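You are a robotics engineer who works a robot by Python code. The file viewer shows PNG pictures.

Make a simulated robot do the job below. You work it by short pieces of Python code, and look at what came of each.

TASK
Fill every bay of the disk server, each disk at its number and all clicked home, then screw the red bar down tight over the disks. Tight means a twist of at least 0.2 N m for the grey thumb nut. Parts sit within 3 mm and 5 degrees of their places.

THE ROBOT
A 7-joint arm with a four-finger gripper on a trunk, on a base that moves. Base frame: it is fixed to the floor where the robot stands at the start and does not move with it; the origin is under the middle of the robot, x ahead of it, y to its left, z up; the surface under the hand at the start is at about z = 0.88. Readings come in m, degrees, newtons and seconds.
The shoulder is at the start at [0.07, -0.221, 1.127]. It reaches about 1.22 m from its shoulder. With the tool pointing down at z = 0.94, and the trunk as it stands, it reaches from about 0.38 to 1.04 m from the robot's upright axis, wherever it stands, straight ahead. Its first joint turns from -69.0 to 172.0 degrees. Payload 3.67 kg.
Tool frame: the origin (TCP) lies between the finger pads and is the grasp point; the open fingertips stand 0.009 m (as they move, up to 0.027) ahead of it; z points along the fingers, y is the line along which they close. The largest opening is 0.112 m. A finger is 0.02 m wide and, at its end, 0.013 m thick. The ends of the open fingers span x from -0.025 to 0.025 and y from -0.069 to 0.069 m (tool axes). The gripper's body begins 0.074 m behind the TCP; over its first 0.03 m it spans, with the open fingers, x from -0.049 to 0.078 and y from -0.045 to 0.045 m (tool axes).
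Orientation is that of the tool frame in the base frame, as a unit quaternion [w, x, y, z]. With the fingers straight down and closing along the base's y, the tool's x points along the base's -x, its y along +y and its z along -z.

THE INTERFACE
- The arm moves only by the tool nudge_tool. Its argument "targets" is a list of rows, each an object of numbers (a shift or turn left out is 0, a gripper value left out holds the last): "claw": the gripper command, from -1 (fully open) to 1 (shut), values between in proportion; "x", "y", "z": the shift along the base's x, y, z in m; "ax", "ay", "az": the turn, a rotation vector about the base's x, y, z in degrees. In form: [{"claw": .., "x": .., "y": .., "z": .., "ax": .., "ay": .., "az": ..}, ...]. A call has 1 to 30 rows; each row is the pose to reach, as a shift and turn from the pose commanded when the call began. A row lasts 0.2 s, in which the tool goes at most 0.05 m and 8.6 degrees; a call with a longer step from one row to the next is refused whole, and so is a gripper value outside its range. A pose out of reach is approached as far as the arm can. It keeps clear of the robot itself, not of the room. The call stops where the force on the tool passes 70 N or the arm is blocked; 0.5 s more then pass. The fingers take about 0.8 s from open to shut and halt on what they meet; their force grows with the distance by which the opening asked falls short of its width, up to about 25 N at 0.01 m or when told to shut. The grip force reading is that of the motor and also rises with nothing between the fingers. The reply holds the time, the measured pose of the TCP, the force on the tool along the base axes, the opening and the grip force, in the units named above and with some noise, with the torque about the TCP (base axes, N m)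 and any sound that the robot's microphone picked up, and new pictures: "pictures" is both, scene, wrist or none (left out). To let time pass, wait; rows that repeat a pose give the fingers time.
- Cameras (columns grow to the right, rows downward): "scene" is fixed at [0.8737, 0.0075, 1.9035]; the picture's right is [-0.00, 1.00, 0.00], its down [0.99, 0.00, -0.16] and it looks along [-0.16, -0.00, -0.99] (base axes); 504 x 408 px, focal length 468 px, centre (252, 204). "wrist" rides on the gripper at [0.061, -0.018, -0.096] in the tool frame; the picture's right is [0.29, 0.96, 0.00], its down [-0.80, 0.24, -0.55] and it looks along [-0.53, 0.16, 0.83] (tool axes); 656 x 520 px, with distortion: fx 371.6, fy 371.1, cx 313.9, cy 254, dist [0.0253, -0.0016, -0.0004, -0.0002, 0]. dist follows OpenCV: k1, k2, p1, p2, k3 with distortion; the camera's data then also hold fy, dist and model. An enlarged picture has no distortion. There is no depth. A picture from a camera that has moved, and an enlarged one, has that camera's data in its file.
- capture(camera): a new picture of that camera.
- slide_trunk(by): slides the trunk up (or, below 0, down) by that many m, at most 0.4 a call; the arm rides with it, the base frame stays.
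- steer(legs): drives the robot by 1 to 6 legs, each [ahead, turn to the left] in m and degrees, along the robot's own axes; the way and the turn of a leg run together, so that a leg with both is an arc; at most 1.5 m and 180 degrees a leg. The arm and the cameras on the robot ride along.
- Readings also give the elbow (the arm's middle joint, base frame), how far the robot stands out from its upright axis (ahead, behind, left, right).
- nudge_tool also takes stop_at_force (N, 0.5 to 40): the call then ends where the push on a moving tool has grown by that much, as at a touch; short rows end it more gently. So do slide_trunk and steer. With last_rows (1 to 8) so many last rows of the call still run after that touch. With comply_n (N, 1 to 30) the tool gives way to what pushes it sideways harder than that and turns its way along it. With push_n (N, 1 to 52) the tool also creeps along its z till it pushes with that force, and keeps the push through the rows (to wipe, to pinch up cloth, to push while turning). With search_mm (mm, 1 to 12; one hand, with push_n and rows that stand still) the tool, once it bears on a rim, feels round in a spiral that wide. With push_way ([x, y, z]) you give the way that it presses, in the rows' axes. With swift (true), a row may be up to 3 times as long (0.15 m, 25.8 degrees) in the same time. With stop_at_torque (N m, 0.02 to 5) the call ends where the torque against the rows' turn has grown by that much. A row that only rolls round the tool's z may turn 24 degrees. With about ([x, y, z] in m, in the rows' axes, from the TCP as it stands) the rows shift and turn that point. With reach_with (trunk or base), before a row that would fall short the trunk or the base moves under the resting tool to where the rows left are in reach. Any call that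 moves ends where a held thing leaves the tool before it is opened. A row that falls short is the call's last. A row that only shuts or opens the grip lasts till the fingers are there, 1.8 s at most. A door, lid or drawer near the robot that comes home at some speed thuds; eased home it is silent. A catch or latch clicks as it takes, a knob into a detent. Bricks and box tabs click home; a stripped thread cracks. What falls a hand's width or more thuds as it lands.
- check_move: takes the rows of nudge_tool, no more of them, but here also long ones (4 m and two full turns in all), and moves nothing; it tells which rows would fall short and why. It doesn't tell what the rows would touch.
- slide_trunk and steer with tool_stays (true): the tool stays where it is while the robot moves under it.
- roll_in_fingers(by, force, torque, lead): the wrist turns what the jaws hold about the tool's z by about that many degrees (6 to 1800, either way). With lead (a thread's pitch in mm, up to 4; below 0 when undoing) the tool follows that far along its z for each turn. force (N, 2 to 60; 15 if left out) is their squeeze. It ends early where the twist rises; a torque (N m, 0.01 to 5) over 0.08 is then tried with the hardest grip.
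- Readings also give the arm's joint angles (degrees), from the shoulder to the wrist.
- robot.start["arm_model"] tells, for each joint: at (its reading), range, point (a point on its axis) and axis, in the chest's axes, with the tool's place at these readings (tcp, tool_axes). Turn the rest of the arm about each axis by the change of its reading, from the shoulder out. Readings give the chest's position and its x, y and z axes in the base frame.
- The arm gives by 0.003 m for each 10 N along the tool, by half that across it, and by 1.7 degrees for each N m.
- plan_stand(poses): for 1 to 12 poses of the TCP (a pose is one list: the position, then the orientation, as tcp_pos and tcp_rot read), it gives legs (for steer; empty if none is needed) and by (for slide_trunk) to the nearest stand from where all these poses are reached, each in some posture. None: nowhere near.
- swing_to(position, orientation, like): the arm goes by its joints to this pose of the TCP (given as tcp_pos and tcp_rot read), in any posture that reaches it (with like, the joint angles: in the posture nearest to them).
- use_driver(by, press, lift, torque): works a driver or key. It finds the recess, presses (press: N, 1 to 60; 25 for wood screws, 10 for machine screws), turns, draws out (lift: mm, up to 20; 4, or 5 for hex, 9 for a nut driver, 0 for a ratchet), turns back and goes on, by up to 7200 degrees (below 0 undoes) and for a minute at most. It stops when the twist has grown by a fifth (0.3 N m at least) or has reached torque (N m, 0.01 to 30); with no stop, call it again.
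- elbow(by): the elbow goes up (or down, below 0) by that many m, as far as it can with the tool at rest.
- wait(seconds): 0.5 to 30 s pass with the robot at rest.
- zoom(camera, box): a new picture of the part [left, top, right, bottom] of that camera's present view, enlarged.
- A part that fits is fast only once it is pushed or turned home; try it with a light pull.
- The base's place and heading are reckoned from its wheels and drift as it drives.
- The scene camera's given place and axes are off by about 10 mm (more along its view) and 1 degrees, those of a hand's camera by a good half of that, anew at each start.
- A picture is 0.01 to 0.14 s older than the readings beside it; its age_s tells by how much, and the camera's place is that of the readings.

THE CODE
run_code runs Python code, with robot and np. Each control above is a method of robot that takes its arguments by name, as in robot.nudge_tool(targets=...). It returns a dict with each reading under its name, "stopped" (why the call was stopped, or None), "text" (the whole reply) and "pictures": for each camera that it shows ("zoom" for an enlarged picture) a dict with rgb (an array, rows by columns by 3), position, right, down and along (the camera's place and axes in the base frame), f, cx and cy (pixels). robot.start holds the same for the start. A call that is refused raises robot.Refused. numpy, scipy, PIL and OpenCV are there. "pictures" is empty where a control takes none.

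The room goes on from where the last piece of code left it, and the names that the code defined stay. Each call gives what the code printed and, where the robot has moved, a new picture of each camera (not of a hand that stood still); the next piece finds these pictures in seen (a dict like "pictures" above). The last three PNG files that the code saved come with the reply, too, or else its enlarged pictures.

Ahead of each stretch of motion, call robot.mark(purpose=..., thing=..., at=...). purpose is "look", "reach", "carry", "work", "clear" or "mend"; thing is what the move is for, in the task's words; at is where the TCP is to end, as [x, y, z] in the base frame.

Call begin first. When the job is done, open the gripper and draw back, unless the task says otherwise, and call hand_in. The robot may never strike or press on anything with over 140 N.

Request:
begin()

```text
The code runs in /workdir/runs/start0.
clock: 0.0
tcp_pos: [0.69, -0.2489, 1.2345]
tcp_rot: [0.0, 0.0, 1.0, 0.0]
force: [-0.1, -0.4, -0.6]
moment: [0.0, 0.01, 0.0]
finger_gap: 0.112
gripper_force: 0.1
joint angles: [165.2, 3.9, 0.6, 99.5, -4.3, -65.8, 1.3]
elbow: [0.2382, -0.2579, 1.6173]
trunk travel left (down, up): [-0.575, 0.265]
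robot x, y, heading: [0.0004, 0.0008, -0.0]
stands out: [0.74, 0.28, 0.3, 0.327]
chest position: [-0.0002, -0.0008, 1.1271]
chest axes: [[1.0, 0.0, -0.0001], [0.0, 1.0, 0.0003], [0.0001, -0.0003, 1.0]]
at 0 s; pictures: scene, wrist
```

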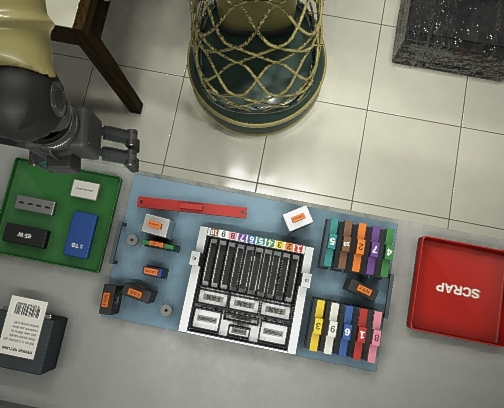

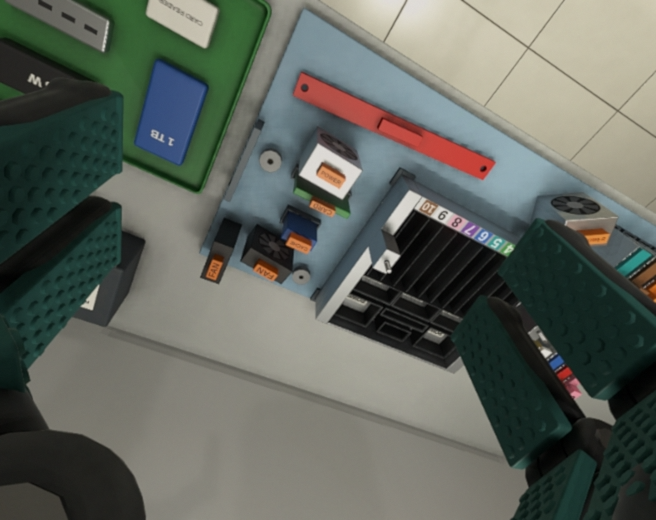

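```python
print(robot.start.keys())
print(robot.start['arm_model'])
for k,v in robot.start['pictures'].items():
    print(k,{a:(b if a!='rgb' else b.shape) for a,b in v.items()})
z1=robot.zoom(camera='scene',box=[170,200,330,360])
z2=robot.zoom(camera='scene',box=[290,195,410,380])
z3=robot.zoom(camera='scene',box=[90,180,260,330])
print(z1['text'])
for z in (z1,z2,z3):
    print({a:(b if a!='rgb' else b.shape) for a,b in z['pictures']['zoom'].items()})
```

```text
dict_keys(['stopped', 'text', 'clock', 'tcp_pos', 'tcp_rot', 'force', 'moment', 'finger_gap', 'gripper_force', 'joint angles', 'elbow', 'trunk travel left (down, up)', 'robot x, y, heading', 'stands out', 'chest position', 'chest axes', 'pictures', 'arm_model'])
{'at': [165.21, 3.88, 0.56, 99.5, -4.27, -65.77, 1.3], 'range': [[-66.0, 170.0], [-23.0, 147.0], [-147.0, 147.0], [2.0, 144.0], [-164.0, 164.0], [-115.0, 115.0], [-172.0, 172.0]], 'point': [[0.0698, -0.1358, 0.0001], [0.0698, -0.2211, 0.0002], [0.1095, -0.2316, 0.1507], [0.2375, -0.2558, 0.4925], [0.3926, -0.255, 0.4628], [0.6902, -0.2482, 0.3289], [0.6902, -0.2483, 0.2739]], 'axis': [[0.0, -1.0, 0.0003], [0.9669, -0.0001, -0.2551], [0.2545, -0.0673, 0.9647], [0.0078, 0.9977, 0.0676], [0.9118, 0.0206, -0.4102], [0.0228, -0.9997, 0.0003], [0.0002, -0.0003, -1.0]], 'slides': [False, False, False, False, False, False, False], 'tcp': [0.6902, -0.2483, 0.1074], 'tool_axes': [[-1.0, 0.0, -0.0002], [0.0, 1.0, -0.0003], [0.0002, -0.0003, -1.0]]}
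scene {'position': array([0.8737, 0.0075, 1.9035]), 'right': array([-9.e-04,  1.e+00,  0.e+00]), 'down': array([ 9.864e-01,  8.000e-04, -1.641e-01]), 'along': array([-1.641e-01, -1.000e-04, -9.864e-01]), 'f': 468.1, 'cx': 252.0, 'cy': 204.0, 'age_s': 0.107, 'rgb': (408, 504, 3)}
wrist {'position': array([ 0.6304, -0.2671,  1.3305]), 'right': array([-2.891e-01,  9.573e-01,  2.000e-04]), 'down': array([0.7976, 0.2409, 0.5529]), 'along': array([ 0.5293,  0.16  , -0.8333]), 'f': 371.6, 'cx': 313.9, 'cy': 254.0, 'fy': 371.1, 'dist': array([ 0.0253, -0.0016, -0.0004, -0.0002,  0.    ]), 'model': 'radial', 'age_s': 0.111, 'rgb': (520, 656, 3)}
2.55 times; it has an f, cx and cy of its own
{'position': array([0.8737, 0.0075, 1.9035]), 'right': array([-9.e-04,  1.e+00,  0.e+00]), 'down': array([ 9.864e-01,  8.000e-04, -1.641e-01]), 'along': array([-1.641e-01, -1.000e-04, -9.864e-01]), 'f': 1193.6, 'cx': 257.1, 'cy': 10.2, 'age_s': 0.107, 'rgb': (408, 504, 3)}
{'position': array([0.8737, 0.0075, 1.9035]), 'right': array([-9.e-04,  1.e+00,  0.e+00]), 'down': array([ 9.864e-01,  8.000e-04, -1.641e-01]), 'along': array([-1.641e-01, -1.000e-04, -9.864e-01]), 'f': 1032.3, 'cx': 35.9, 'cy': 19.8, 'age_s': 0.107, 'rgb': (408, 504, 3)}
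{'position': array([0.8737, 0.0075, 1.9035]), 'right': array([-9.e-04,  1.e+00,  0.e+00]), 'down': array([ 9.864e-01,  8.000e-04, -1.641e-01]), 'along': array([-1.641e-01, -1.000e-04, -9.864e-01]), 'f': 1273.2, 'cx': 461.4, 'cy': 65.3, 'age_s': 0.107, 'rgb': (408, 504, 3)}
at 0 s; pictures: 002_zoom.png, 003_zoom.png, 004_zoom.png
```

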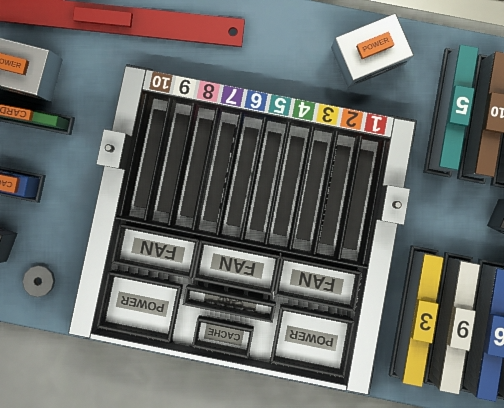

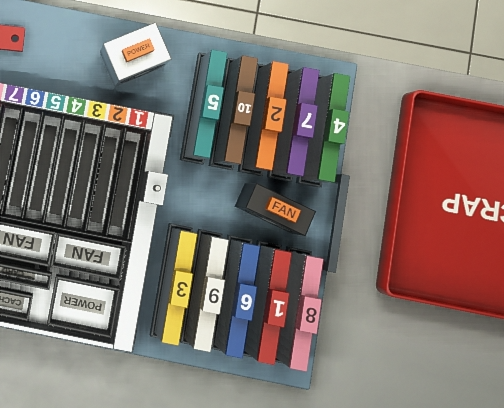

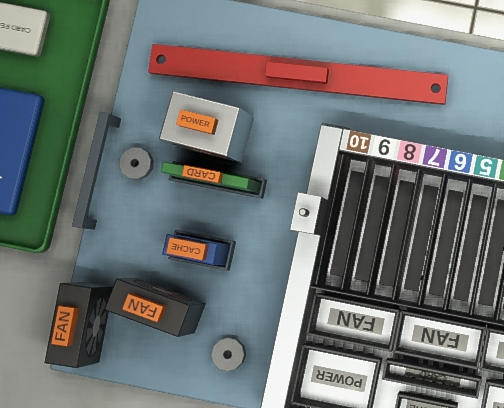

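```python
from PIL import Image
import cv2, pickle
Z={}
def zoom(cam,box,name=None):
    r=robot.zoom(camera=cam,box=box); p=r['pictures']['zoom']
    if name: Z[name]=p
    return p
def save(p,fn,s=1):
    a=p['rgb'] if isinstance(p,dict) else p
    if s!=1: a=cv2.resize(a,None,fx=s,fy=s,interpolation=cv2.INTER_CUBIC)
    Image.fromarray(np.ascontiguousarray(a).astype(np.uint8)).save(fn)
# stitched scene mosaic at 6x
S=6
def mosaic(cam,box,W,H,S=6):
    l,t,r,b=box
    tw,th=W/S,H/S
    nx=int(np.ceil((r-l)/tw)); ny=int(np.ceil((b-t)/th))
    out=np.zeros((ny*H,nx*W,3),np.uint8); first=None
    for j in range(ny):
        for i in range(nx):
            p=zoom(cam,[l+i*tw,t+j*th,l+(i+1)*tw,t+(j+1)*th])
            if first is None: first=dict(p)
            print(i,j,p['rgb'].shape,p['f'],p['cx'],p['cy'])
            out[j*H:(j+1)*H,i*W:(i+1)*W]=p['rgb']
    first['rgb']=out
    return first
M0=mosaic('scene',[84,170,420,374],504,408)
print(M0['rgb'].shape)
save(M0['rgb'][:, :1000],'a.png'); save(M0['rgb'][200:1224,500:1450],'b.png'); save(M0['rgb'][:,1100:2016],'c.png')
```

```text
0 0 (408, 504, 3) 2808.5 1008.0 204.0
1 0 (408, 504, 3) 2808.5 504.0 204.0
2 0 (408, 504, 3) 2808.5 0.0 204.0
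3 0 (408, 504, 3) 2808.5 -504.0 204.0
0 1 (408, 504, 3) 2808.5 1008.0 -204.0
1 1 (408, 504, 3) 2808.5 504.0 -204.0
2 1 (408, 504, 3) 2808.5 0.0 -204.0
3 1 (408, 504, 3) 2808.5 -504.0 -204.0
0 2 (408, 504, 3) 2808.5 1008.0 -612.0
1 2 (408, 504, 3) 2808.5 504.0 -612.0
2 2 (408, 504, 3) 2808.5 0.0 -612.0
3 2 (408, 504, 3) 2808.5 -504.0 -612.0
(1224, 2016, 3)
at 0 s; pictures: a.png, b.png, c.png
```

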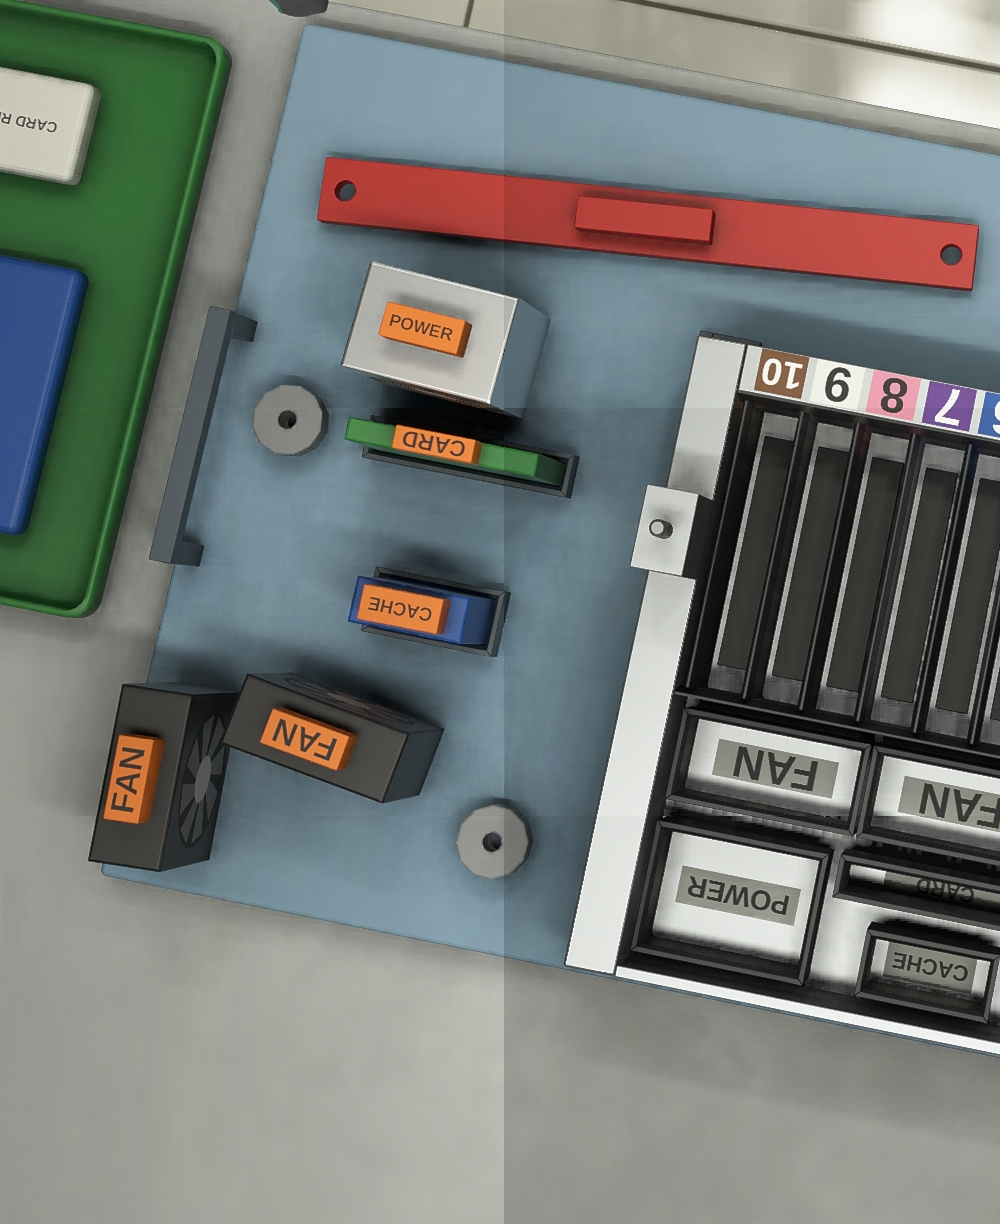

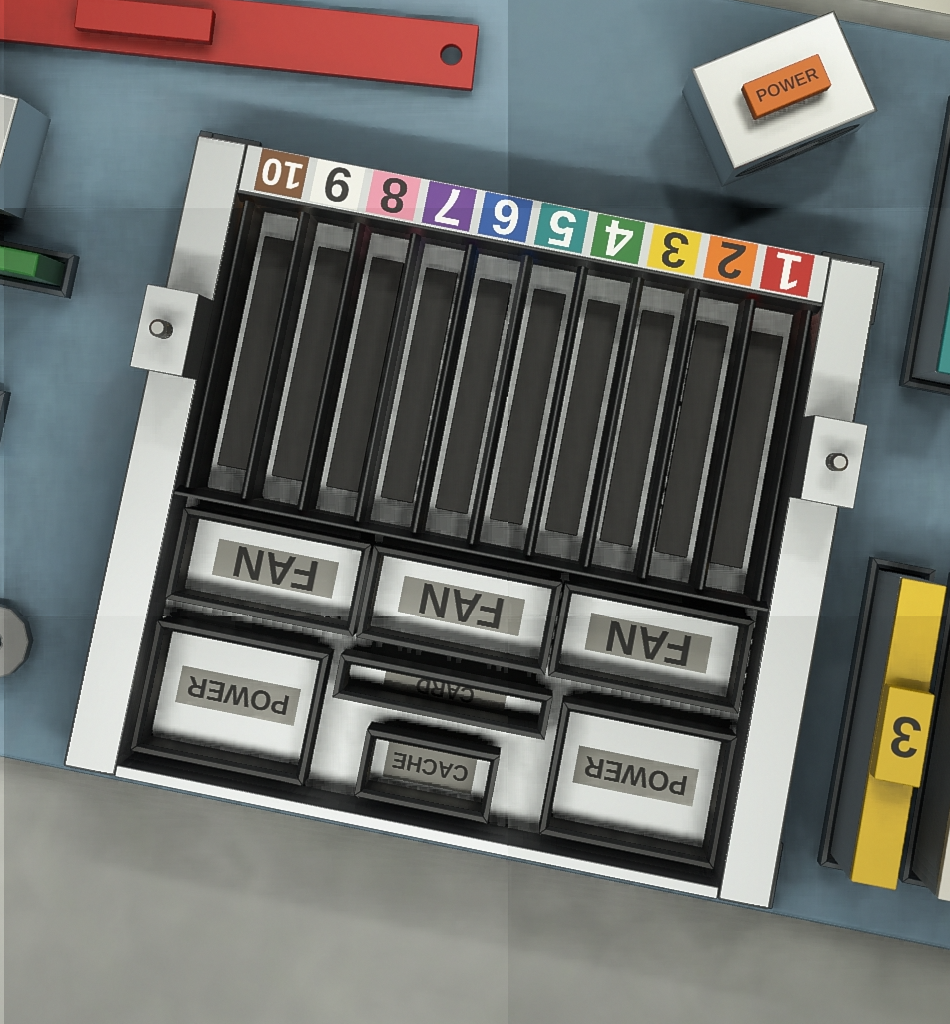

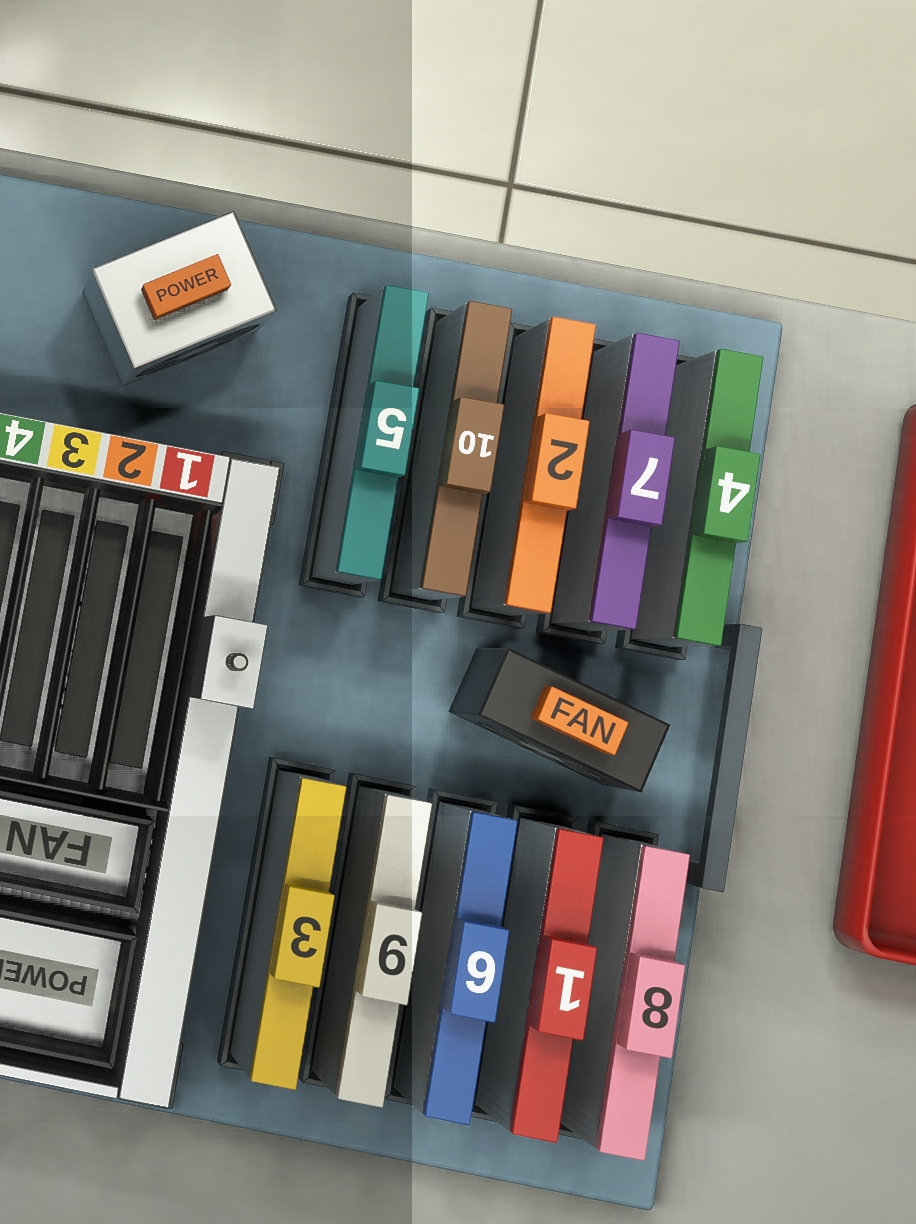

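```python
p=zoom('wrist',[180,50,180+656/3,50+520/3]); print({a:(b if a!='rgb' else b.shape) for a,b in p.items()})
W0=mosaic('wrist',[180,40,656,420],656,520,S=4)
print(W0['rgb'].shape)
save(W0['rgb'][:1100,:1000],'a.png'); save(W0['rgb'][400:1400,450:1450],'b.png'); save(W0['rgb'][500:1560,1100:],'c.png')
```

```text
{'position': array([ 0.6304, -0.2671,  1.3305]), 'right': array([-2.891e-01,  9.573e-01,  2.000e-04]), 'down': array([0.7976, 0.2409, 0.5529]), 'along': array([ 0.5293,  0.16  , -0.8333]), 'f': 1117.9, 'cx': 401.1, 'cy': 611.2, 'age_s': 0.111, 'rgb': (521, 656, 3)}
0 0 (521, 656, 3) 1493.4 535.2 855.4
Traceback (most recent call last):
  File "code3", line 2, in <module>
    W0=mosaic('wrist',[180,40,656,420],656,520,S=4)
  File "code2", line 24, in mosaic
    out[j*H:(j+1)*H,i*W:(i+1)*W]=p['rgb']
    ~~~^^^^^^^^^^^^^^^^^^^^^^^^^
ValueError: could not broadcast input array from shape (521,656,3) into shape (520,656,3)
at 0 s; pictures: 017_zoom.png, 018_zoom.png
```

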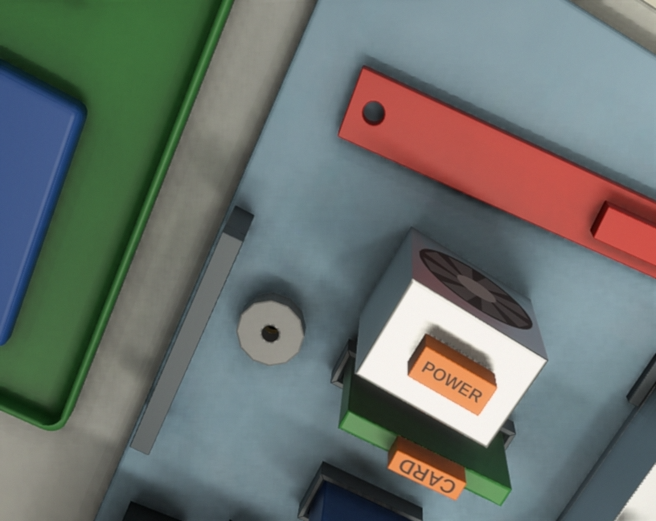

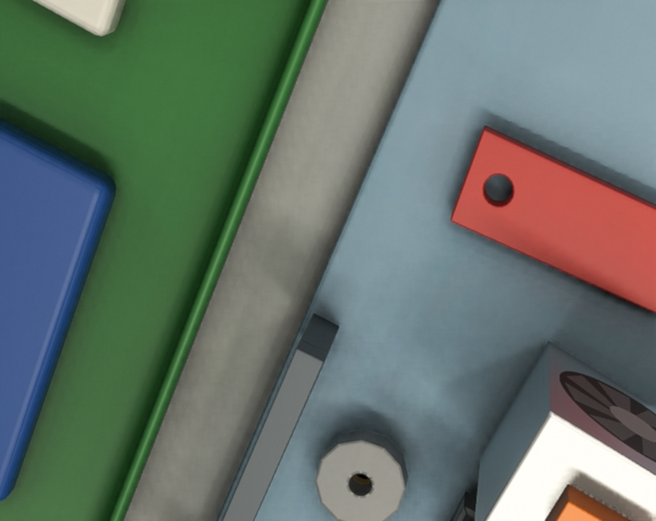

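```python
import os
def mosaic(cam,box=None,S=4):
    W,H=(504,408) if cam=='scene' else (656,520)
    if box is None: box=[0,0,W,H]
    l,t,r,b=box
    tw,th=W/S,H/S
    nx=max(1,int(np.ceil((r-l-tw)/(tw*0.93)))+1); ny=max(1,int(np.ceil((b-t-th)/(th*0.93)))+1)
    xs=np.linspace(l,max(l,r-tw),nx); ys=np.linspace(t,max(t,b-th),ny)
    f0,cx0,cy0=(468.1,252.,204.) if cam=='scene' else (371.6,313.9,254.)
    F=f0*S; CX=(cx0-l)*S; CY=(cy0-t)*S
    OW,OH=int(max(r-l,tw)*S),int(max(b-t,th)*S)
    out=np.zeros((OH,OW,3),np.uint8); first=None
    for y in ys:
        for x in xs:
            x=min(x,W-tw); y=min(y,H-th)
            p=zoom(cam,[float(x),float(y),float(x+tw),float(y+th)])
            if first is None: first=dict(p)
            k=F/p['f']
            # continuous pixel coords: centre of pixel i is i+0.5
            A=np.array([[k,0,CX-k*p['cx']+0.5*k-0.5],[0,k,CY-k*p['cy']+0.5*k-0.5]])
            w=cv2.warpAffine(p['rgb'],A,(OW,OH),flags=cv2.INTER_CUBIC,borderMode=cv2.BORDER_REPLICATE)
            m=cv2.warpAffine(np.full(p['rgb'].shape[:2],255,np.uint8),A,(OW,OH),flags=cv2.INTER_NEAREST)>0
            out[m]=w[m]
    first.update(rgb=out,f=F,cx=CX,cy=CY)
    return first
def crop(p,box,fn,s=1,grid=0):
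    l,t,r,b=[int(v) for v in box]
    l=max(l,0);t=max(t,0)
    a=np.ascontiguousarray(p['rgb'][t:b,l:r])
    if s!=1: a=cv2.resize(a,None,fx=s,fy=s,interpolation=cv2.INTER_CUBIC)
    if grid:
        for x in range((l//grid+1)*grid,r,grid):
            cv2.line(a,(int((x-l)*s),0),(int((x-l)*s),8),(255,255,0),1); cv2.putText(a,str(x),(int((x-l)*s)-14,20),0,0.4,(255,255,0),1)
        for y in range((t//grid+1)*grid,b,grid):
            cv2.line(a,(0,int((y-t)*s)),(8,int((y-t)*s)),(255,255,0),1); cv2.putText(a,str(y),(10,int((y-t)*s)+4),0,0.4,(255,255,0),1)
    Image.fromarray(a).save(fn)
W0=mosaic('wrist',[180,40,656,420],S=4); W0['tcp']=(np.array(robot.start['tcp_pos']),np.array(robot.start['tcp_rot']))
print(W0['rgb'].shape)
crop(W0,[0,0,1000,1100],'a.png'); crop(W0,[450,400,1450,1400],'b.png'); crop(W0,[1100,500,1904,1520],'c.png')
print(os.listdir('.')[:10])
```

```text
(1520, 1904, 3)
['now.json', '.link', '.new', 'a.png', '.mark', 'c.png', '.shown', 'printed.txt', 'pics', 'b.png']
at 0 s; pictures: a.png, b.png, c.png
```

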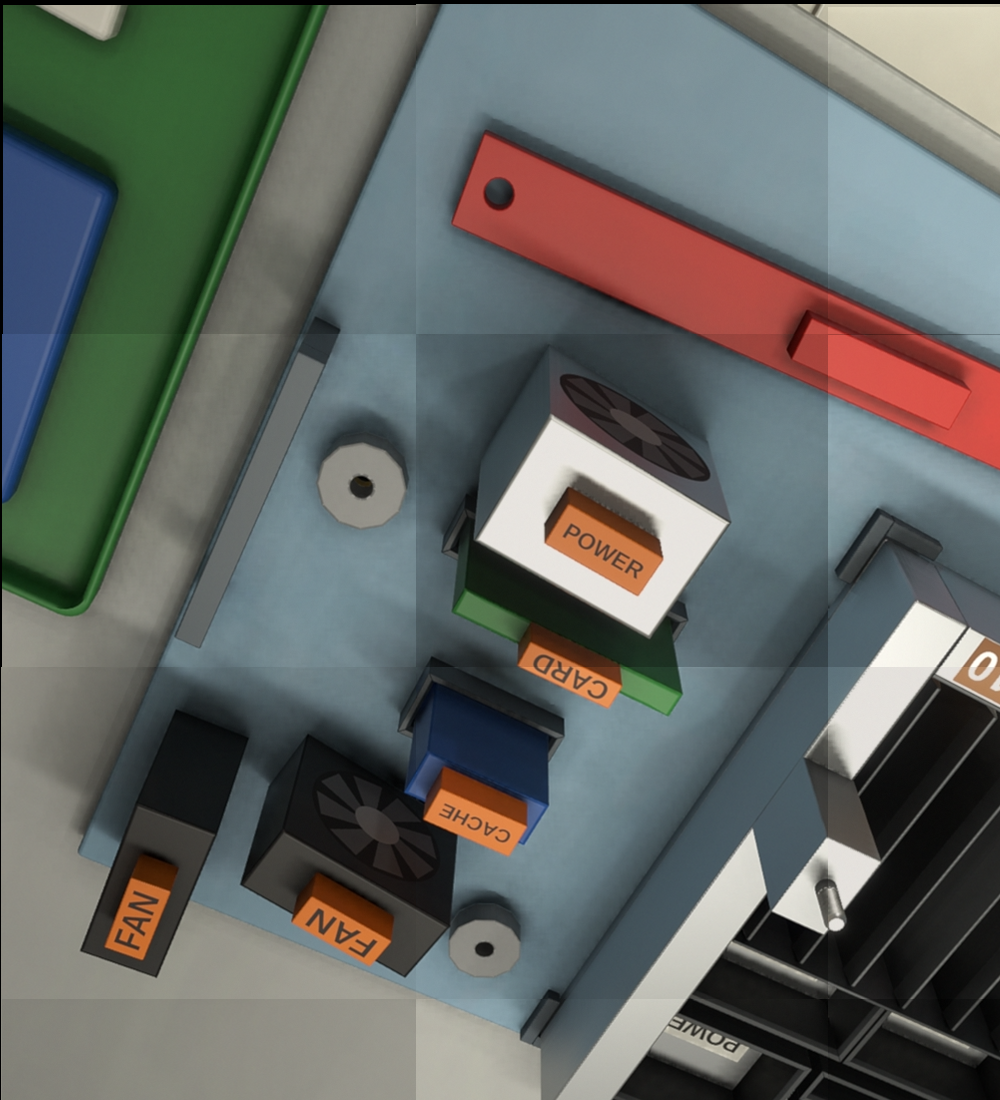

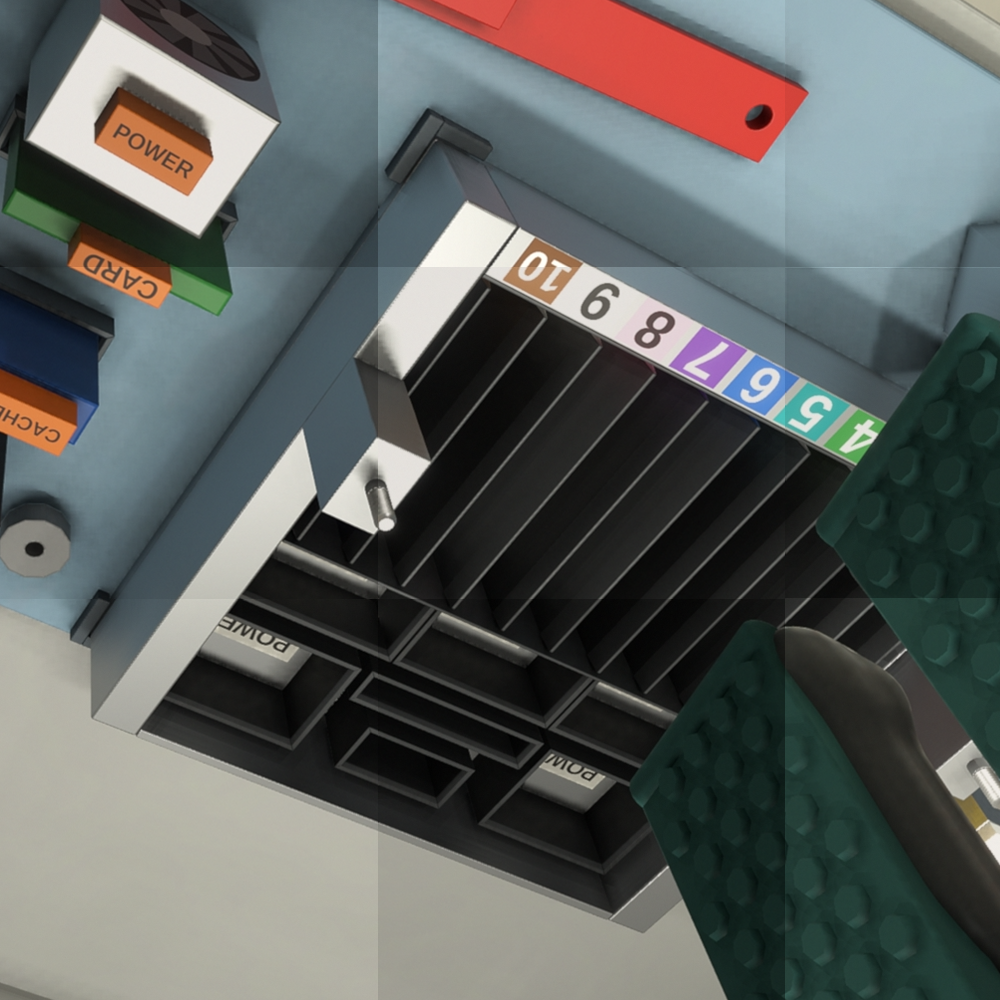

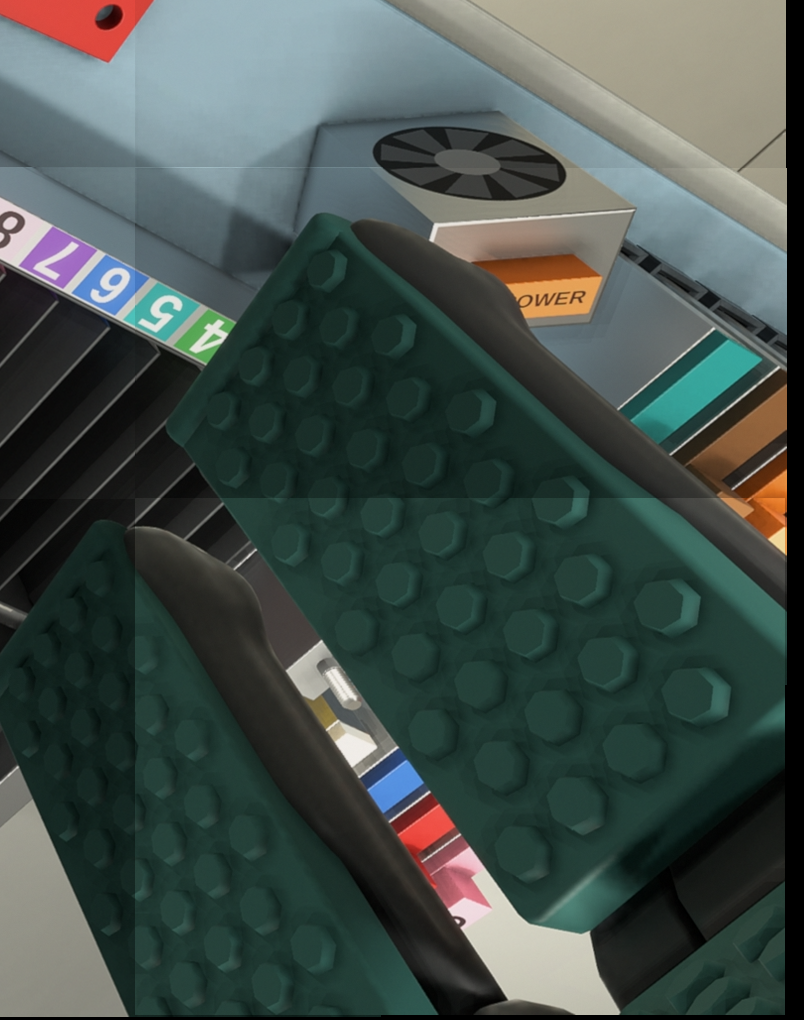

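```python
from scipy.spatial.transform import Rotation as Rot
from scipy.optimize import least_squares
np.set_printoptions(precision=4,suppress=True,linewidth=150)
def camR(p):
    R=np.array([p['right'],p['down'],p['along']],float).T
    u,s,vt=np.linalg.svd(R); return u@vt
def ray(p,uv):
    d=camR(p)@np.array([(uv[0]-p['cx'])/p['f'],(uv[1]-p['cy'])/p['f'],1.]); return np.array(p['position'],float),d/np.linalg.norm(d)
def tri(obs):
    A=np.zeros((3,3));b=np.zeros(3);rs=[ray(p,uv) for p,uv in obs]
    for o,d in rs:
        M=np.eye(3)-np.outer(d,d);A+=M;b+=M@o
    X=np.linalg.solve(A,b)
    return X,[np.linalg.norm(np.cross(X-o,d)) for o,d in rs]
def onz(p,uv,z):
    o,d=ray(p,uv); return o+d*(z-o[2])/d[2]
def proj(p,X):
    c=(np.asarray(X)-p['position'])@camR(p); return np.stack([p['cx']+p['f']*c[...,0]/c[...,2],p['cy']+p['f']*c[...,1]/c[...,2]],-1)
pairs={'barhL':((345.5,190.5),(499,193)),'barhR':((951,255),(1209,516.5)),'bc1':((326,157),(485,131)),'bc2':((318,220),(452,223)),'bc3':((978,225),(1258,493)),'bc4':((973,290),(1210,562)),
'nutA':((287,419.5),(361.5,487)),'nutB':((491.5,842),(484.5,949)),
'pA1':((372,262),(552,415)),'pA2':((518,297),(730,521)),'pA3':((492,403),(650,637)),'pA4':((342,365),(475,539)),
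'pAh1':((387,302),(562,516)),'pAh3':((460,356),(639,596)),
'studL':((657.5,528),(836,924)),'postL1':((648,485),(830,838)),'postL2':((700,494),(880,859)),'postL4':((631,567),(772,910)),
'sv1':((700,336),(917,601)),'sv2':((566,964),(542,1117)),'sv3':((615,973),(588,1134)),
'fA1':((122,685),(137,804)),'fA2':((192,694),(215,833)),'fA3':((160,870),(157,977)),'fA4':((89,861),(81,950)),
'mat':((101,876),(79,853)),'card4':((345,438),(452,611)),'powB4':((1235,367),(1535,726)),'powB1':((1193,269),(1735,709))}
for k,(a,b) in pairs.items():
    X,e=tri([(M0,a),(W0,b)]); print(k,X,np.round(e,4))
```

```text
barhL [ 0.702  -0.2476  0.8683] [0.009 0.009]
barhR [ 0.727  -0.0156  0.887 ] [0.0041 0.0041]
bc1 [ 0.6884 -0.2562  0.8641] [0.0087 0.0087]
bc2 [ 0.7134 -0.2578  0.8699] [0.0096 0.0096]
bc3 [ 0.7159 -0.0056  0.8875] [0.0039 0.0039]
bc4 [ 0.74   -0.0076  0.8875] [0.0041 0.0041]
nutA [ 0.7894 -0.2627  0.8922] [0.0112 0.0112]
nutB [ 0.9376 -0.182   0.905 ] [0.0112 0.0112]
pA1 [ 0.7389 -0.221   0.9374] [0.009 0.009]
pA2 [ 0.7516 -0.1676  0.9416] [0.0078 0.0078]
pA3 [ 0.7888 -0.1764  0.9446] [0.0091 0.0091]
pA4 [ 0.7754 -0.2302  0.9433] [0.0103 0.0103]
pAh1 [ 0.7563 -0.2117  0.9589] [0.0103 0.0103]
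pAh3 [ 0.7738 -0.1857  0.9552] [0.009 0.009]
studL [ 0.8337 -0.1111  0.998 ] [0.0081 0.0081]
postL1 [ 0.8185 -0.1165  0.9791] [0.0077 0.0077]
postL2 [ 0.8216 -0.0995  0.9778] [0.0078 0.0078]
postL4 [ 0.8455 -0.1223  0.9799] [0.0085 0.0085]
sv1 [ 0.7633 -0.1047  0.9285] [0.0068 0.0068]
sv2 [ 0.9751 -0.1492  0.9429] [0.0113 0.0113]
sv3 [ 0.9778 -0.132   0.9436] [0.0106 0.0106]
fA1 [ 0.8818 -0.3015  0.9516] [0.0129 0.0129]
fA2 [ 0.8854 -0.2778  0.9509] [0.0128 0.0128]
fA3 [ 0.9421 -0.2852  0.9548] [0.0132 0.0132]
fA4 [ 0.9387 -0.3093  0.9546] [0.0135 0.0135]
mat [ 0.948  -0.3245  0.8926] [0.0135 0.0135]
card4 [ 0.8    -0.2299  0.9383] [0.0107 0.0107]
powB4 [0.7606 0.091  0.9217] [0.0086 0.0086]
powB1 [0.7281 0.0744 0.9886] [0.016 0.016]
at 0 s; pictures: none, as the robot has not moved
```

```python
def q2R(q): return Rot.from_quat([q[1],q[2],q[3],q[0]]).as_matrix()
def R2q(R):
    q=Rot.from_matrix(R).as_quat(); return np.array([q[3],q[0],q[1],q[2]])
# nominal mount from the start reading
Rt0=q2R(robot.start['tcp_rot']); pt0=np.array(robot.start['tcp_pos'])
print(Rt0.T@(W0['position']-pt0), Rt0.T@camR(W0))
views={'S0':M0,'W0':W0}
M0['kind']='scene'; W0['kind']='wrist'
def corr(p,cal,dv=None):
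    """camera p with the calibration applied"""
    q=dict(p); R=camR(p); c=np.array(p['position'],float)
    d=cal[:6] if p['kind']=='scene' else cal[6:12]
    c=c+R@d[:3]; R=R@Rot.from_rotvec(d[3:6]).as_matrix()
    if dv is not None:
        t=p['tcp'][0]; dR=Rot.from_rotvec(dv[3:]).as_matrix(); c=t+dR@(c-t)+dv[:3]; R=dR@R
    q.update(position=c,right=R[:,0],down=R[:,1],along=R[:,2]); return q
obs={}
for k,(a,b) in pairs.items():
    if k in('powB4','powB1'): continue
    obs[k]={'S0':a,'W0':b}
obs['powB_tl']={'S0':(1193,269),'W0':(1535,726)}
obs['powB_tr']={'S0':(1334,212),'W0':(1735,709)}
levels=[['barhL','barhR','bc1','bc2','bc3','bc4'],['nutA','nutB'],['pA1','pA2','pA3','pA4','powB_tl','powB_tr'],['pAh1','pAh3'],['postL1','postL2','postL4'],['sv1','sv2','sv3'],['fA1','fA2','fA3','fA4']]
def BA(verbose=True,extra=None,sv=(0.0003,0.0015),spx=1.5):
    names=[k for k in obs if len([v for v in obs[k] if v in views])>=2]
    wv=[v for v in views if views[v]['kind']=='wrist']
    X0=np.array([tri([(corr(views[v],CAL),uv) for v,uv in obs[k].items() if v in views])[0] for k in names])
    x0=np.r_[CAL,np.zeros(6*len(wv)),X0.ravel()]
    idx={k:i for i,k in enumerate(names)}
    vo={v:([idx[k] for k in names if v in obs[k]],np.array([obs[k][v] for k in names if v in obs[k]],float)) for v in views}
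    def unpack(x):
        return x[:12],{v:x[12+6*i:18+6*i] for i,v in enumerate(wv)},x[12+6*len(wv):].reshape(-1,3)
    def res(x):
        cal,dv,X=unpack(x); r=[]
        for v,p in views.items():
            ii,uv=vo[v]
            if len(ii): r.append(((proj(corr(p,cal,dv.get(v)),X[ii])-uv)/spx).ravel())
        r.append(cal/np.r_[.007,.007,.012,.012,.012,.012,.004,.004,.004,.007,.007,.007])
        for v in wv: r.append(dv[v]/np.r_[[sv[0]]*3,[sv[1]]*3])
        for L in levels:
            z=np.array([X[idx[k],2] for k in L if k in idx])
            if len(z)>1: r.append((z-z.mean())/0.0003)
        if extra: r.append(extra({k:X[i] for k,i in idx.items()},cal))
        return np.concatenate(r)
    s=least_squares(res,x0,loss='soft_l1',f_scale=2.0,x_scale=0.001)
    cal,dv,X=unpack(s.x)
    P={k:X[i] for k,i in idx.items()}
    if verbose:
        print('cost',s.cost,'cal',cal[:3]*1000,np.degrees(cal[3:6]),cal[6:9]*1000,np.degrees(cal[9:]))
        C=np.linalg.inv(s.jac.T@s.jac); sd=np.sqrt(np.diag(C)); print('sd',sd[:3]*1000,np.degrees(sd[3:6]),sd[6:9]*1000,np.degrees(sd[9:12]))
        for v in wv: print(v,dv[v][:3]*1000,np.degrees(dv[v][3:]))
        if verbose>1 or verbose is True:
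          for k in names:
            print(k,P[k],{v:np.round(proj(corr(views[v],cal,dv.get(v)),P[k])-uv,1).tolist() for v,uv in obs[k].items() if v in views})
    return cal,dv,P
CAL=np.zeros(12)
CAL,DV,P=BA()
```

```text
[ 0.0596 -0.0182 -0.096 ] [[ 0.2891 -0.7977 -0.5293]
 [ 0.9573  0.2408  0.16  ]
 [-0.0002 -0.5529  0.8332]]
cost 18.104035125002113 cal [ -9.0355  -3.1805 -12.8847] [ 0.0484 -0.7366  0.1201] [2.2268 0.4482 2.0544] [-0.1056 -0.0666 -0.1329]
sd [ 6.2673  5.1482 12.3418] [0.292  0.2537 0.3479] [3.9294 3.9161 3.9462] [0.2483 0.2495 0.2995]
W0 [ 0.0044  0.014  -0.0079] [-0.0059 -0.0064  0.0023]
barhL [ 0.7007 -0.2542  0.9191] {'S0': [0.3, 0.4], 'W0': [-0.1, -0.3]}
barhR [ 0.7243 -0.0351  0.9191] {'S0': [0.2, -0.3], 'W0': [-0.2, 0.1]}
bc1 [ 0.6881 -0.2616  0.9191] {'S0': [0.7, -0.4], 'W0': [-0.6, 0.2]}
bc2 [ 0.7113 -0.2638  0.9191] {'S0': [0.1, -0.3], 'W0': [-0.1, 0.2]}
bc3 [ 0.7138 -0.0255  0.9191] {'S0': [0.0, 0.9], 'W0': [0.2, -0.6]}
bc4 [ 0.7367 -0.0272  0.919 ] {'S0': [-0.1, -1.1], 'W0': [-0.1, 0.9]}
nutA [ 0.7841 -0.27    0.9257] {'S0': [0.2, 0.1], 'W0': [-0.2, -0.1]}
nutB [ 0.9302 -0.1929  0.9257] {'S0': [-0.0, -0.1], 'W0': [0.0, 0.1]}
pA1 [ 0.7348 -0.2299  0.9753] {'S0': [0.4, -0.3], 'W0': [-0.3, 0.1]}
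pA2 [ 0.7471 -0.1798  0.9753] {'S0': [0.5, 0.3], 'W0': [-0.3, -0.3]}
pA3 [ 0.7828 -0.188   0.9752] {'S0': [-1.0, -0.3], 'W0': [0.7, 0.5]}
pA4 [ 0.7701 -0.239   0.9752] {'S0': [-0.4, 0.1], 'W0': [0.3, -0.0]}
pAh1 [ 0.7529 -0.2215  0.9879] {'S0': [-0.7, 7.6], 'W0': [1.1, -2.3]}
pAh3 [ 0.768  -0.1969  0.9877] {'S0': [-1.5, -1.3], 'W0': [0.7, 1.3]}
studL [ 0.8269 -0.1248  1.0187] {'S0': [0.5, -0.4], 'W0': [-0.5, 0.2]}
postL1 [ 0.8122 -0.13    1.0015] {'S0': [2.1, -0.1], 'W0': [-1.5, -0.6]}
postL2 [ 0.8149 -0.114   1.0013] {'S0': [-0.7, -0.7], 'W0': [0.4, 1.0]}
postL4 [ 0.8386 -0.1355  1.0014] {'S0': [0.6, -0.5], 'W0': [-0.6, 0.3]}
sv1 [ 0.7585 -0.1199  0.9597] {'S0': [-0.3, 0.2], 'W0': [0.3, -0.1]}
sv2 [ 0.9677 -0.1606  0.9597] {'S0': [-0.9, 0.2], 'W0': [1.0, 0.1]}
sv3 [ 0.9706 -0.1438  0.9598] {'S0': [0.4, 0.1], 'W0': [-0.4, -0.3]}
fA1 [ 0.8767 -0.3094  0.9697] {'S0': [0.7, -0.1], 'W0': [-0.6, 0.0]}
fA2 [ 0.8797 -0.2861  0.9697] {'S0': [-0.5, 0.3], 'W0': [0.5, -0.2]}
fA3 [ 0.937  -0.2939  0.9697] {'S0': [-0.5, 0.4], 'W0': [0.6, -0.5]}
fA4 [ 0.9339 -0.3177  0.9696] {'S0': [-0.5, -0.5], 'W0': [0.3, 0.6]}
mat [ 0.943  -0.3328  0.9096] {'S0': [0.6, -0.1], 'W0': [-0.6, 0.1]}
card4 [ 0.7941 -0.2388  0.9675] {'S0': [-0.3, 0.1], 'W0': [0.2, -0.1]}
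powB_tl [0.7378 0.0487 0.9753] {'S0': [0.1, 0.6], 'W0': [0.0, -0.5]}
powB_tr [0.7181 0.0967 0.9752] {'S0': [0.0, -0.2], 'W0': [-0.1, 0.2]}
at 0 s; pictures: none, as the robot has not moved
```

```python
def ex(P,cal): return np.array([(P['mat'][2]-0.886)/0.003])
CAL,DV,P=BA(verbose=1,extra=ex)
S0=corr(M0,CAL)
for k in ['barhL','barhR','nutA','nutB','pA1','pA3','pAh3','studL','postL1','sv1','sv2','fA1','mat','card4']: print(k,P[k])
RD=np.diag([-1.,1,-1])
def Ryaw(a): return Rot.from_euler('z',a,degrees=True).as_matrix()@RD
tests={'disk8':(onz(S0,(1757,1008),0.985),-100),'disk3':(onz(S0,(1405,936),0.985),80),'disk4':(onz(S0,(1833,495),0.985),80),'powR':(onz(S0,(1137,985),0.93),80),'powL':(onz(S0,(735,900),0.93),-100),'fanA':(onz(S0,(127,779),0.965),-8),'bar':(onz(S0,(645,217),0.91),84)}
poses=[]
for k,(X,a) in tests.items():
    for dz in (0.0,0.13):
        T=np.array([X[0],X[1],max(X[2],0.965 if k!='bar' else 0.91)+0.02+dz]); d=T-pt0
        r=robot.check_move(targets=[dict(x=d[0],y=d[1],z=d[2],az=a)])
        print(k,T,a,r['text'][:260].replace('\n',' | '))
    poses.append(list(T)+list(R2q(Ryaw(a))))
print(robot.plan_stand(poses=poses)['text'])
```

```text
cost 20.21189323499906 cal [ -2.5744  -0.2898 -33.7487] [-0.0839 -0.6113  0.1113] [ 0.8726 -2.8579  4.6658] [-0.029  -0.0936 -0.1289]
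sd [ 5.0262  5.0268 11.3454] [0.2847 0.2417 0.3466] [3.6726 3.8818 4.5388] [0.2451 0.2493 0.2976]
W0 [-0.0015  0.0046 -0.0273] [-0.006  -0.0058  0.0021]
barhL [ 0.7023 -0.2557  0.8977]
barhR [ 0.7268 -0.0276  0.8977]
nutA [ 0.7891 -0.2723  0.9046]
nutB [ 0.9412 -0.192   0.9046]
pA1 [ 0.7378 -0.2304  0.9566]
pA3 [ 0.7877 -0.1869  0.9565]
pAh3 [ 0.7723 -0.1961  0.9697]
studL [ 0.8334 -0.1212  1.0021]
postL1 [ 0.8182 -0.1266  0.9841]
sv1 [ 0.7625 -0.116   0.9403]
sv2 [ 0.9801 -0.1585  0.9402]
fA1 [ 0.8853 -0.3132  0.9508]
mat [ 0.9546 -0.3377  0.8876]
card4 [ 0.7995 -0.2398  0.9485]
disk8 [0.9889 0.2397 1.005 ] -100 would fall short: row 1 (row 1: joint 2 at its end (1 is at the shoulder); short by 0.041 m and 7.0 degrees; no clear posture reaches the last pose from here; it does with the base 0.2 m ahead and 0.0 to the left; it does with the tool turned by [17.0, -25.0, 
disk8 [0.9889 0.2397 1.135 ] -100 would fall short: row 1 (row 1: joint 2 at its end (1 is at the shoulder); short by 0.067 m and 11.0 degrees; no clear posture reaches the last pose from here; it does with the base 0.2 m ahead and 0.0 to the left; with reach_with the robot looks for a place f
disk3 [0.9662 0.1253 1.005 ] 80 every row is in reach
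disk3 [0.9662 0.1253 1.135 ] 80 every row is in reach
disk4 [0.8216 0.2724 1.005 ] 80 every row is in reach
disk4 [0.8216 0.2724 1.135 ] 80 every row is in reach
powR [0.9879 0.0389 0.985 ] 80 every row is in reach
powR [0.9879 0.0389 1.115 ] 80 every row is in reach
powL [ 0.9594 -0.1013  0.985 ] -100 every row is in reach
powL [ 0.9594 -0.1013  1.115 ] -100 every row is in reach
fanA [ 0.9168 -0.3055  0.985 ] -8 every row is in reach
fanA [ 0.9168 -0.3055  1.115 ] -8 every row is in reach
bar [ 0.7144 -0.1409  0.93  ] 84 every row is in reach
bar [ 0.7144 -0.1409  1.06  ] 84 every row is in reach
legs: [[0.0, 33.7], [0.2704, 0.0], [0.0, -33.7]]
by: 0.0
at 0 s; pictures: scene, wrist
```

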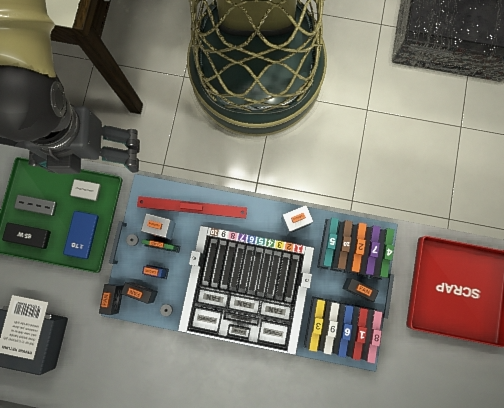

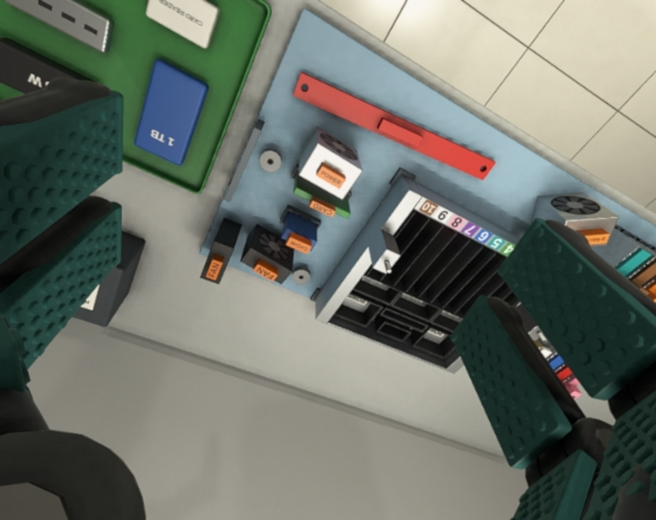

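```python
import re
for dx in (0.14,0.2):
  print('--- dx',dx)
  for k,(X,a) in tests.items():
    for aa in ([-100,80] if k not in('fanA',) else [a]):
      out=[]
      for dz in (0.0,0.14):
        T=np.array([X[0]-dx,X[1],max(X[2],0.965 if k!='bar' else 0.90)+0.02+dz]); d=T-pt0
        r=robot.check_move(targets=[dict(x=d[0],y=d[1],z=d[2],az=aa)])
        out.append(r['text'][:110].replace('\n',' | '))
      print(k,aa,out)
print(onz(S0,(2*0+ (258-84)*6,(137-170)*6),0.0), onz(S0,(1000,125),0.88),onz(S0,(330,3),0.88))
```

```text
--- dx 0.14
disk8 -100 ['every row is in reach', 'every row is in reach']
disk8 80 ['every row is in reach', 'every row is in reach']
disk3 -100 ['every row is in reach', 'every row is in reach']
disk3 80 ['every row is in reach', 'every row is in reach']
disk4 -100 ['every row is in reach', 'every row is in reach']
disk4 80 ['every row is in reach', 'every row is in reach']
powR -100 ['every row is in reach', 'every row is in reach']
powR 80 ['every row is in reach', 'every row is in reach']
powL -100 ['every row is in reach', 'every row is in reach']
powL 80 ['every row is in reach', 'every row is in reach']
fanA -8 ['every row is in reach', 'every row is in reach']
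bar -100 ['every row is in reach', 'every row is in reach']
bar 80 ['every row is in reach', 'every row is in reach']
--- dx 0.2
disk8 -100 ['every row is in reach', 'every row is in reach']
disk8 80 ['every row is in reach', 'every row is in reach']
disk3 -100 ['every row is in reach', 'every row is in reach']
disk3 80 ['every row is in reach', 'every row is in reach']
disk4 -100 ['every row is in reach', 'every row is in reach']
disk4 80 ['every row is in reach', 'every row is in reach']
powR -100 ['every row is in reach', 'every row is in reach']
powR 80 ['every row is in reach', 'every row is in reach']
powL -100 ['every row is in reach', 'every row is in reach']
powL 80 ['every row is in reach', 'every row is in reach']
fanA -8 ['every row is in reach', 'every row is in reach']
bar -100 ['every row is in reach', 'every row is in reach']
bar 80 ['every row is in reach', 'every row is in reach']
[0.2681 0.0093 0.    ] [ 0.674  -0.0097  0.88  ] [ 0.6256 -0.2691  0.88  ]
at 0 s; pictures: scene, wrist
```

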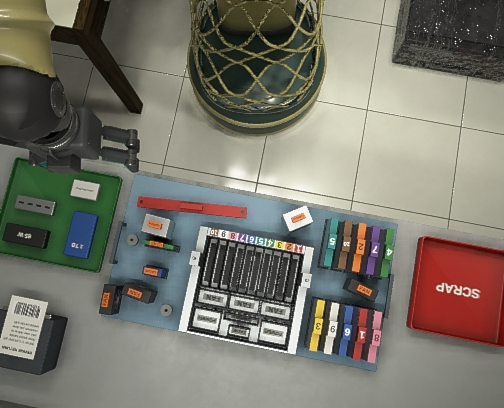

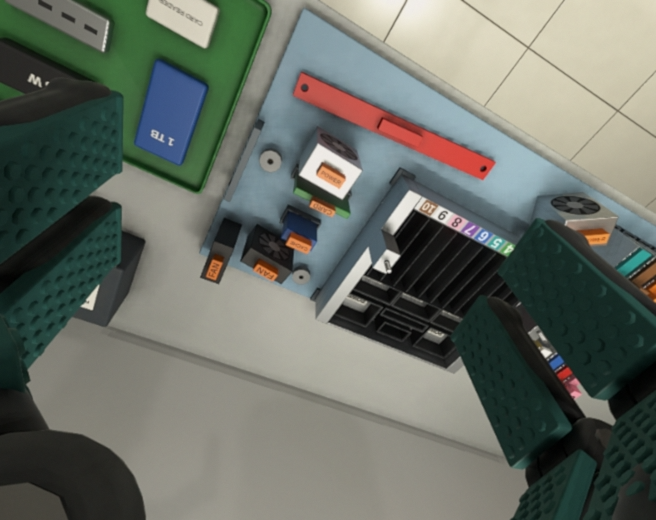

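```python
def brief(r):
    print('t',r['clock'],'pos',np.array(r['tcp_pos']),'q',np.array(r['tcp_rot']),'F',r['force'],'M',r['moment'],'gap',r['finger_gap'],'gf',r['gripper_force'],'stop',r['stopped'])
    extra=[l for l in r['text'].split('\n') if not re.match(r'(clock|tcp_pos|tcp_rot|force|moment|finger_gap|gripper_force|joint angles|elbow|trunk travel|robot x|stands out|chest)',l)]
    if extra: print('   ',' | '.join(extra))
robot.mark(purpose='reach',thing='fan',at=[0.917,-0.305,0.985])
r=robot.steer(legs=[[0.18,0]]); print(r['text']); LAST=r
```

```text
clock: 2.0
tcp_pos: [0.8699, -0.2502, 1.2349]
tcp_rot: [0.0, 0.0, 1.0, 0.0]
force: [-0.8, -0.5, -0.5]
moment: [0.03, -0.01, -0.03]
finger_gap: 0.112
gripper_force: 0.0
joint angles: [165.2, 3.9, 0.6, 99.5, -4.3, -65.8, 1.3]
elbow: [0.4175, -0.2567, 1.6202]
trunk travel left (down, up): [-0.575, 0.265]
robot x, y, heading: [0.1829, 0.0, -0.0]
stands out: [0.74, 0.28, 0.3, 0.327]
chest position: [0.1788, 0.0001, 1.1273]
chest axes: [[1.0, -0.0018, 0.0004], [0.0018, 1.0, 0.0002], [-0.0004, -0.0002, 1.0]]
at 2 s; pictures: scene, wrist
```

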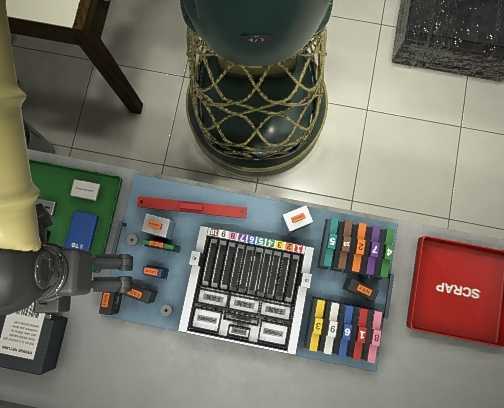

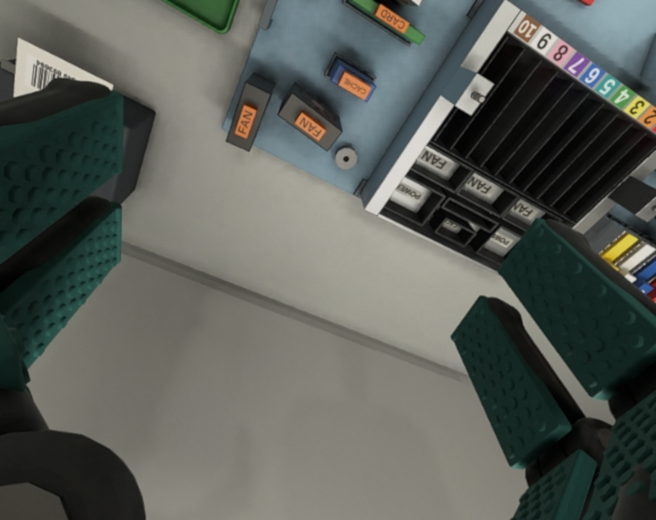

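```python
def wview(name,box=None,S=4):
    m=mosaic('wrist',box,S); m['kind']='wrist'; m['tcp']=(np.array(LAST['tcp_pos']),np.array(LAST['tcp_rot'])); m['gap']=LAST['finger_gap']; m['joints']=LAST['joint angles']
    R=q2R(m['tcp'][1]); print(name,m['rgb'].shape,'mount',R.T@(m['position']-m['tcp'][0]))
    views[name]=m; return m
c=robot.capture(camera='wrist'); print(c.keys(),c['pictures']['wrist']['position'])
W1=wview('W1',[200,0,656,300])
crop(W1,[0,0,950,900],'a.png'); crop(W1,[600,0,1824,1200],'b.png')
```

```text
dict_keys(['stopped', 'text', 'taken', 'pictures']) [ 0.8089 -0.2677  1.3313]
W1 (1200, 1824, 3) mount [ 0.061  -0.0175 -0.0964]
at 2 s; pictures: a.png, b.png
```

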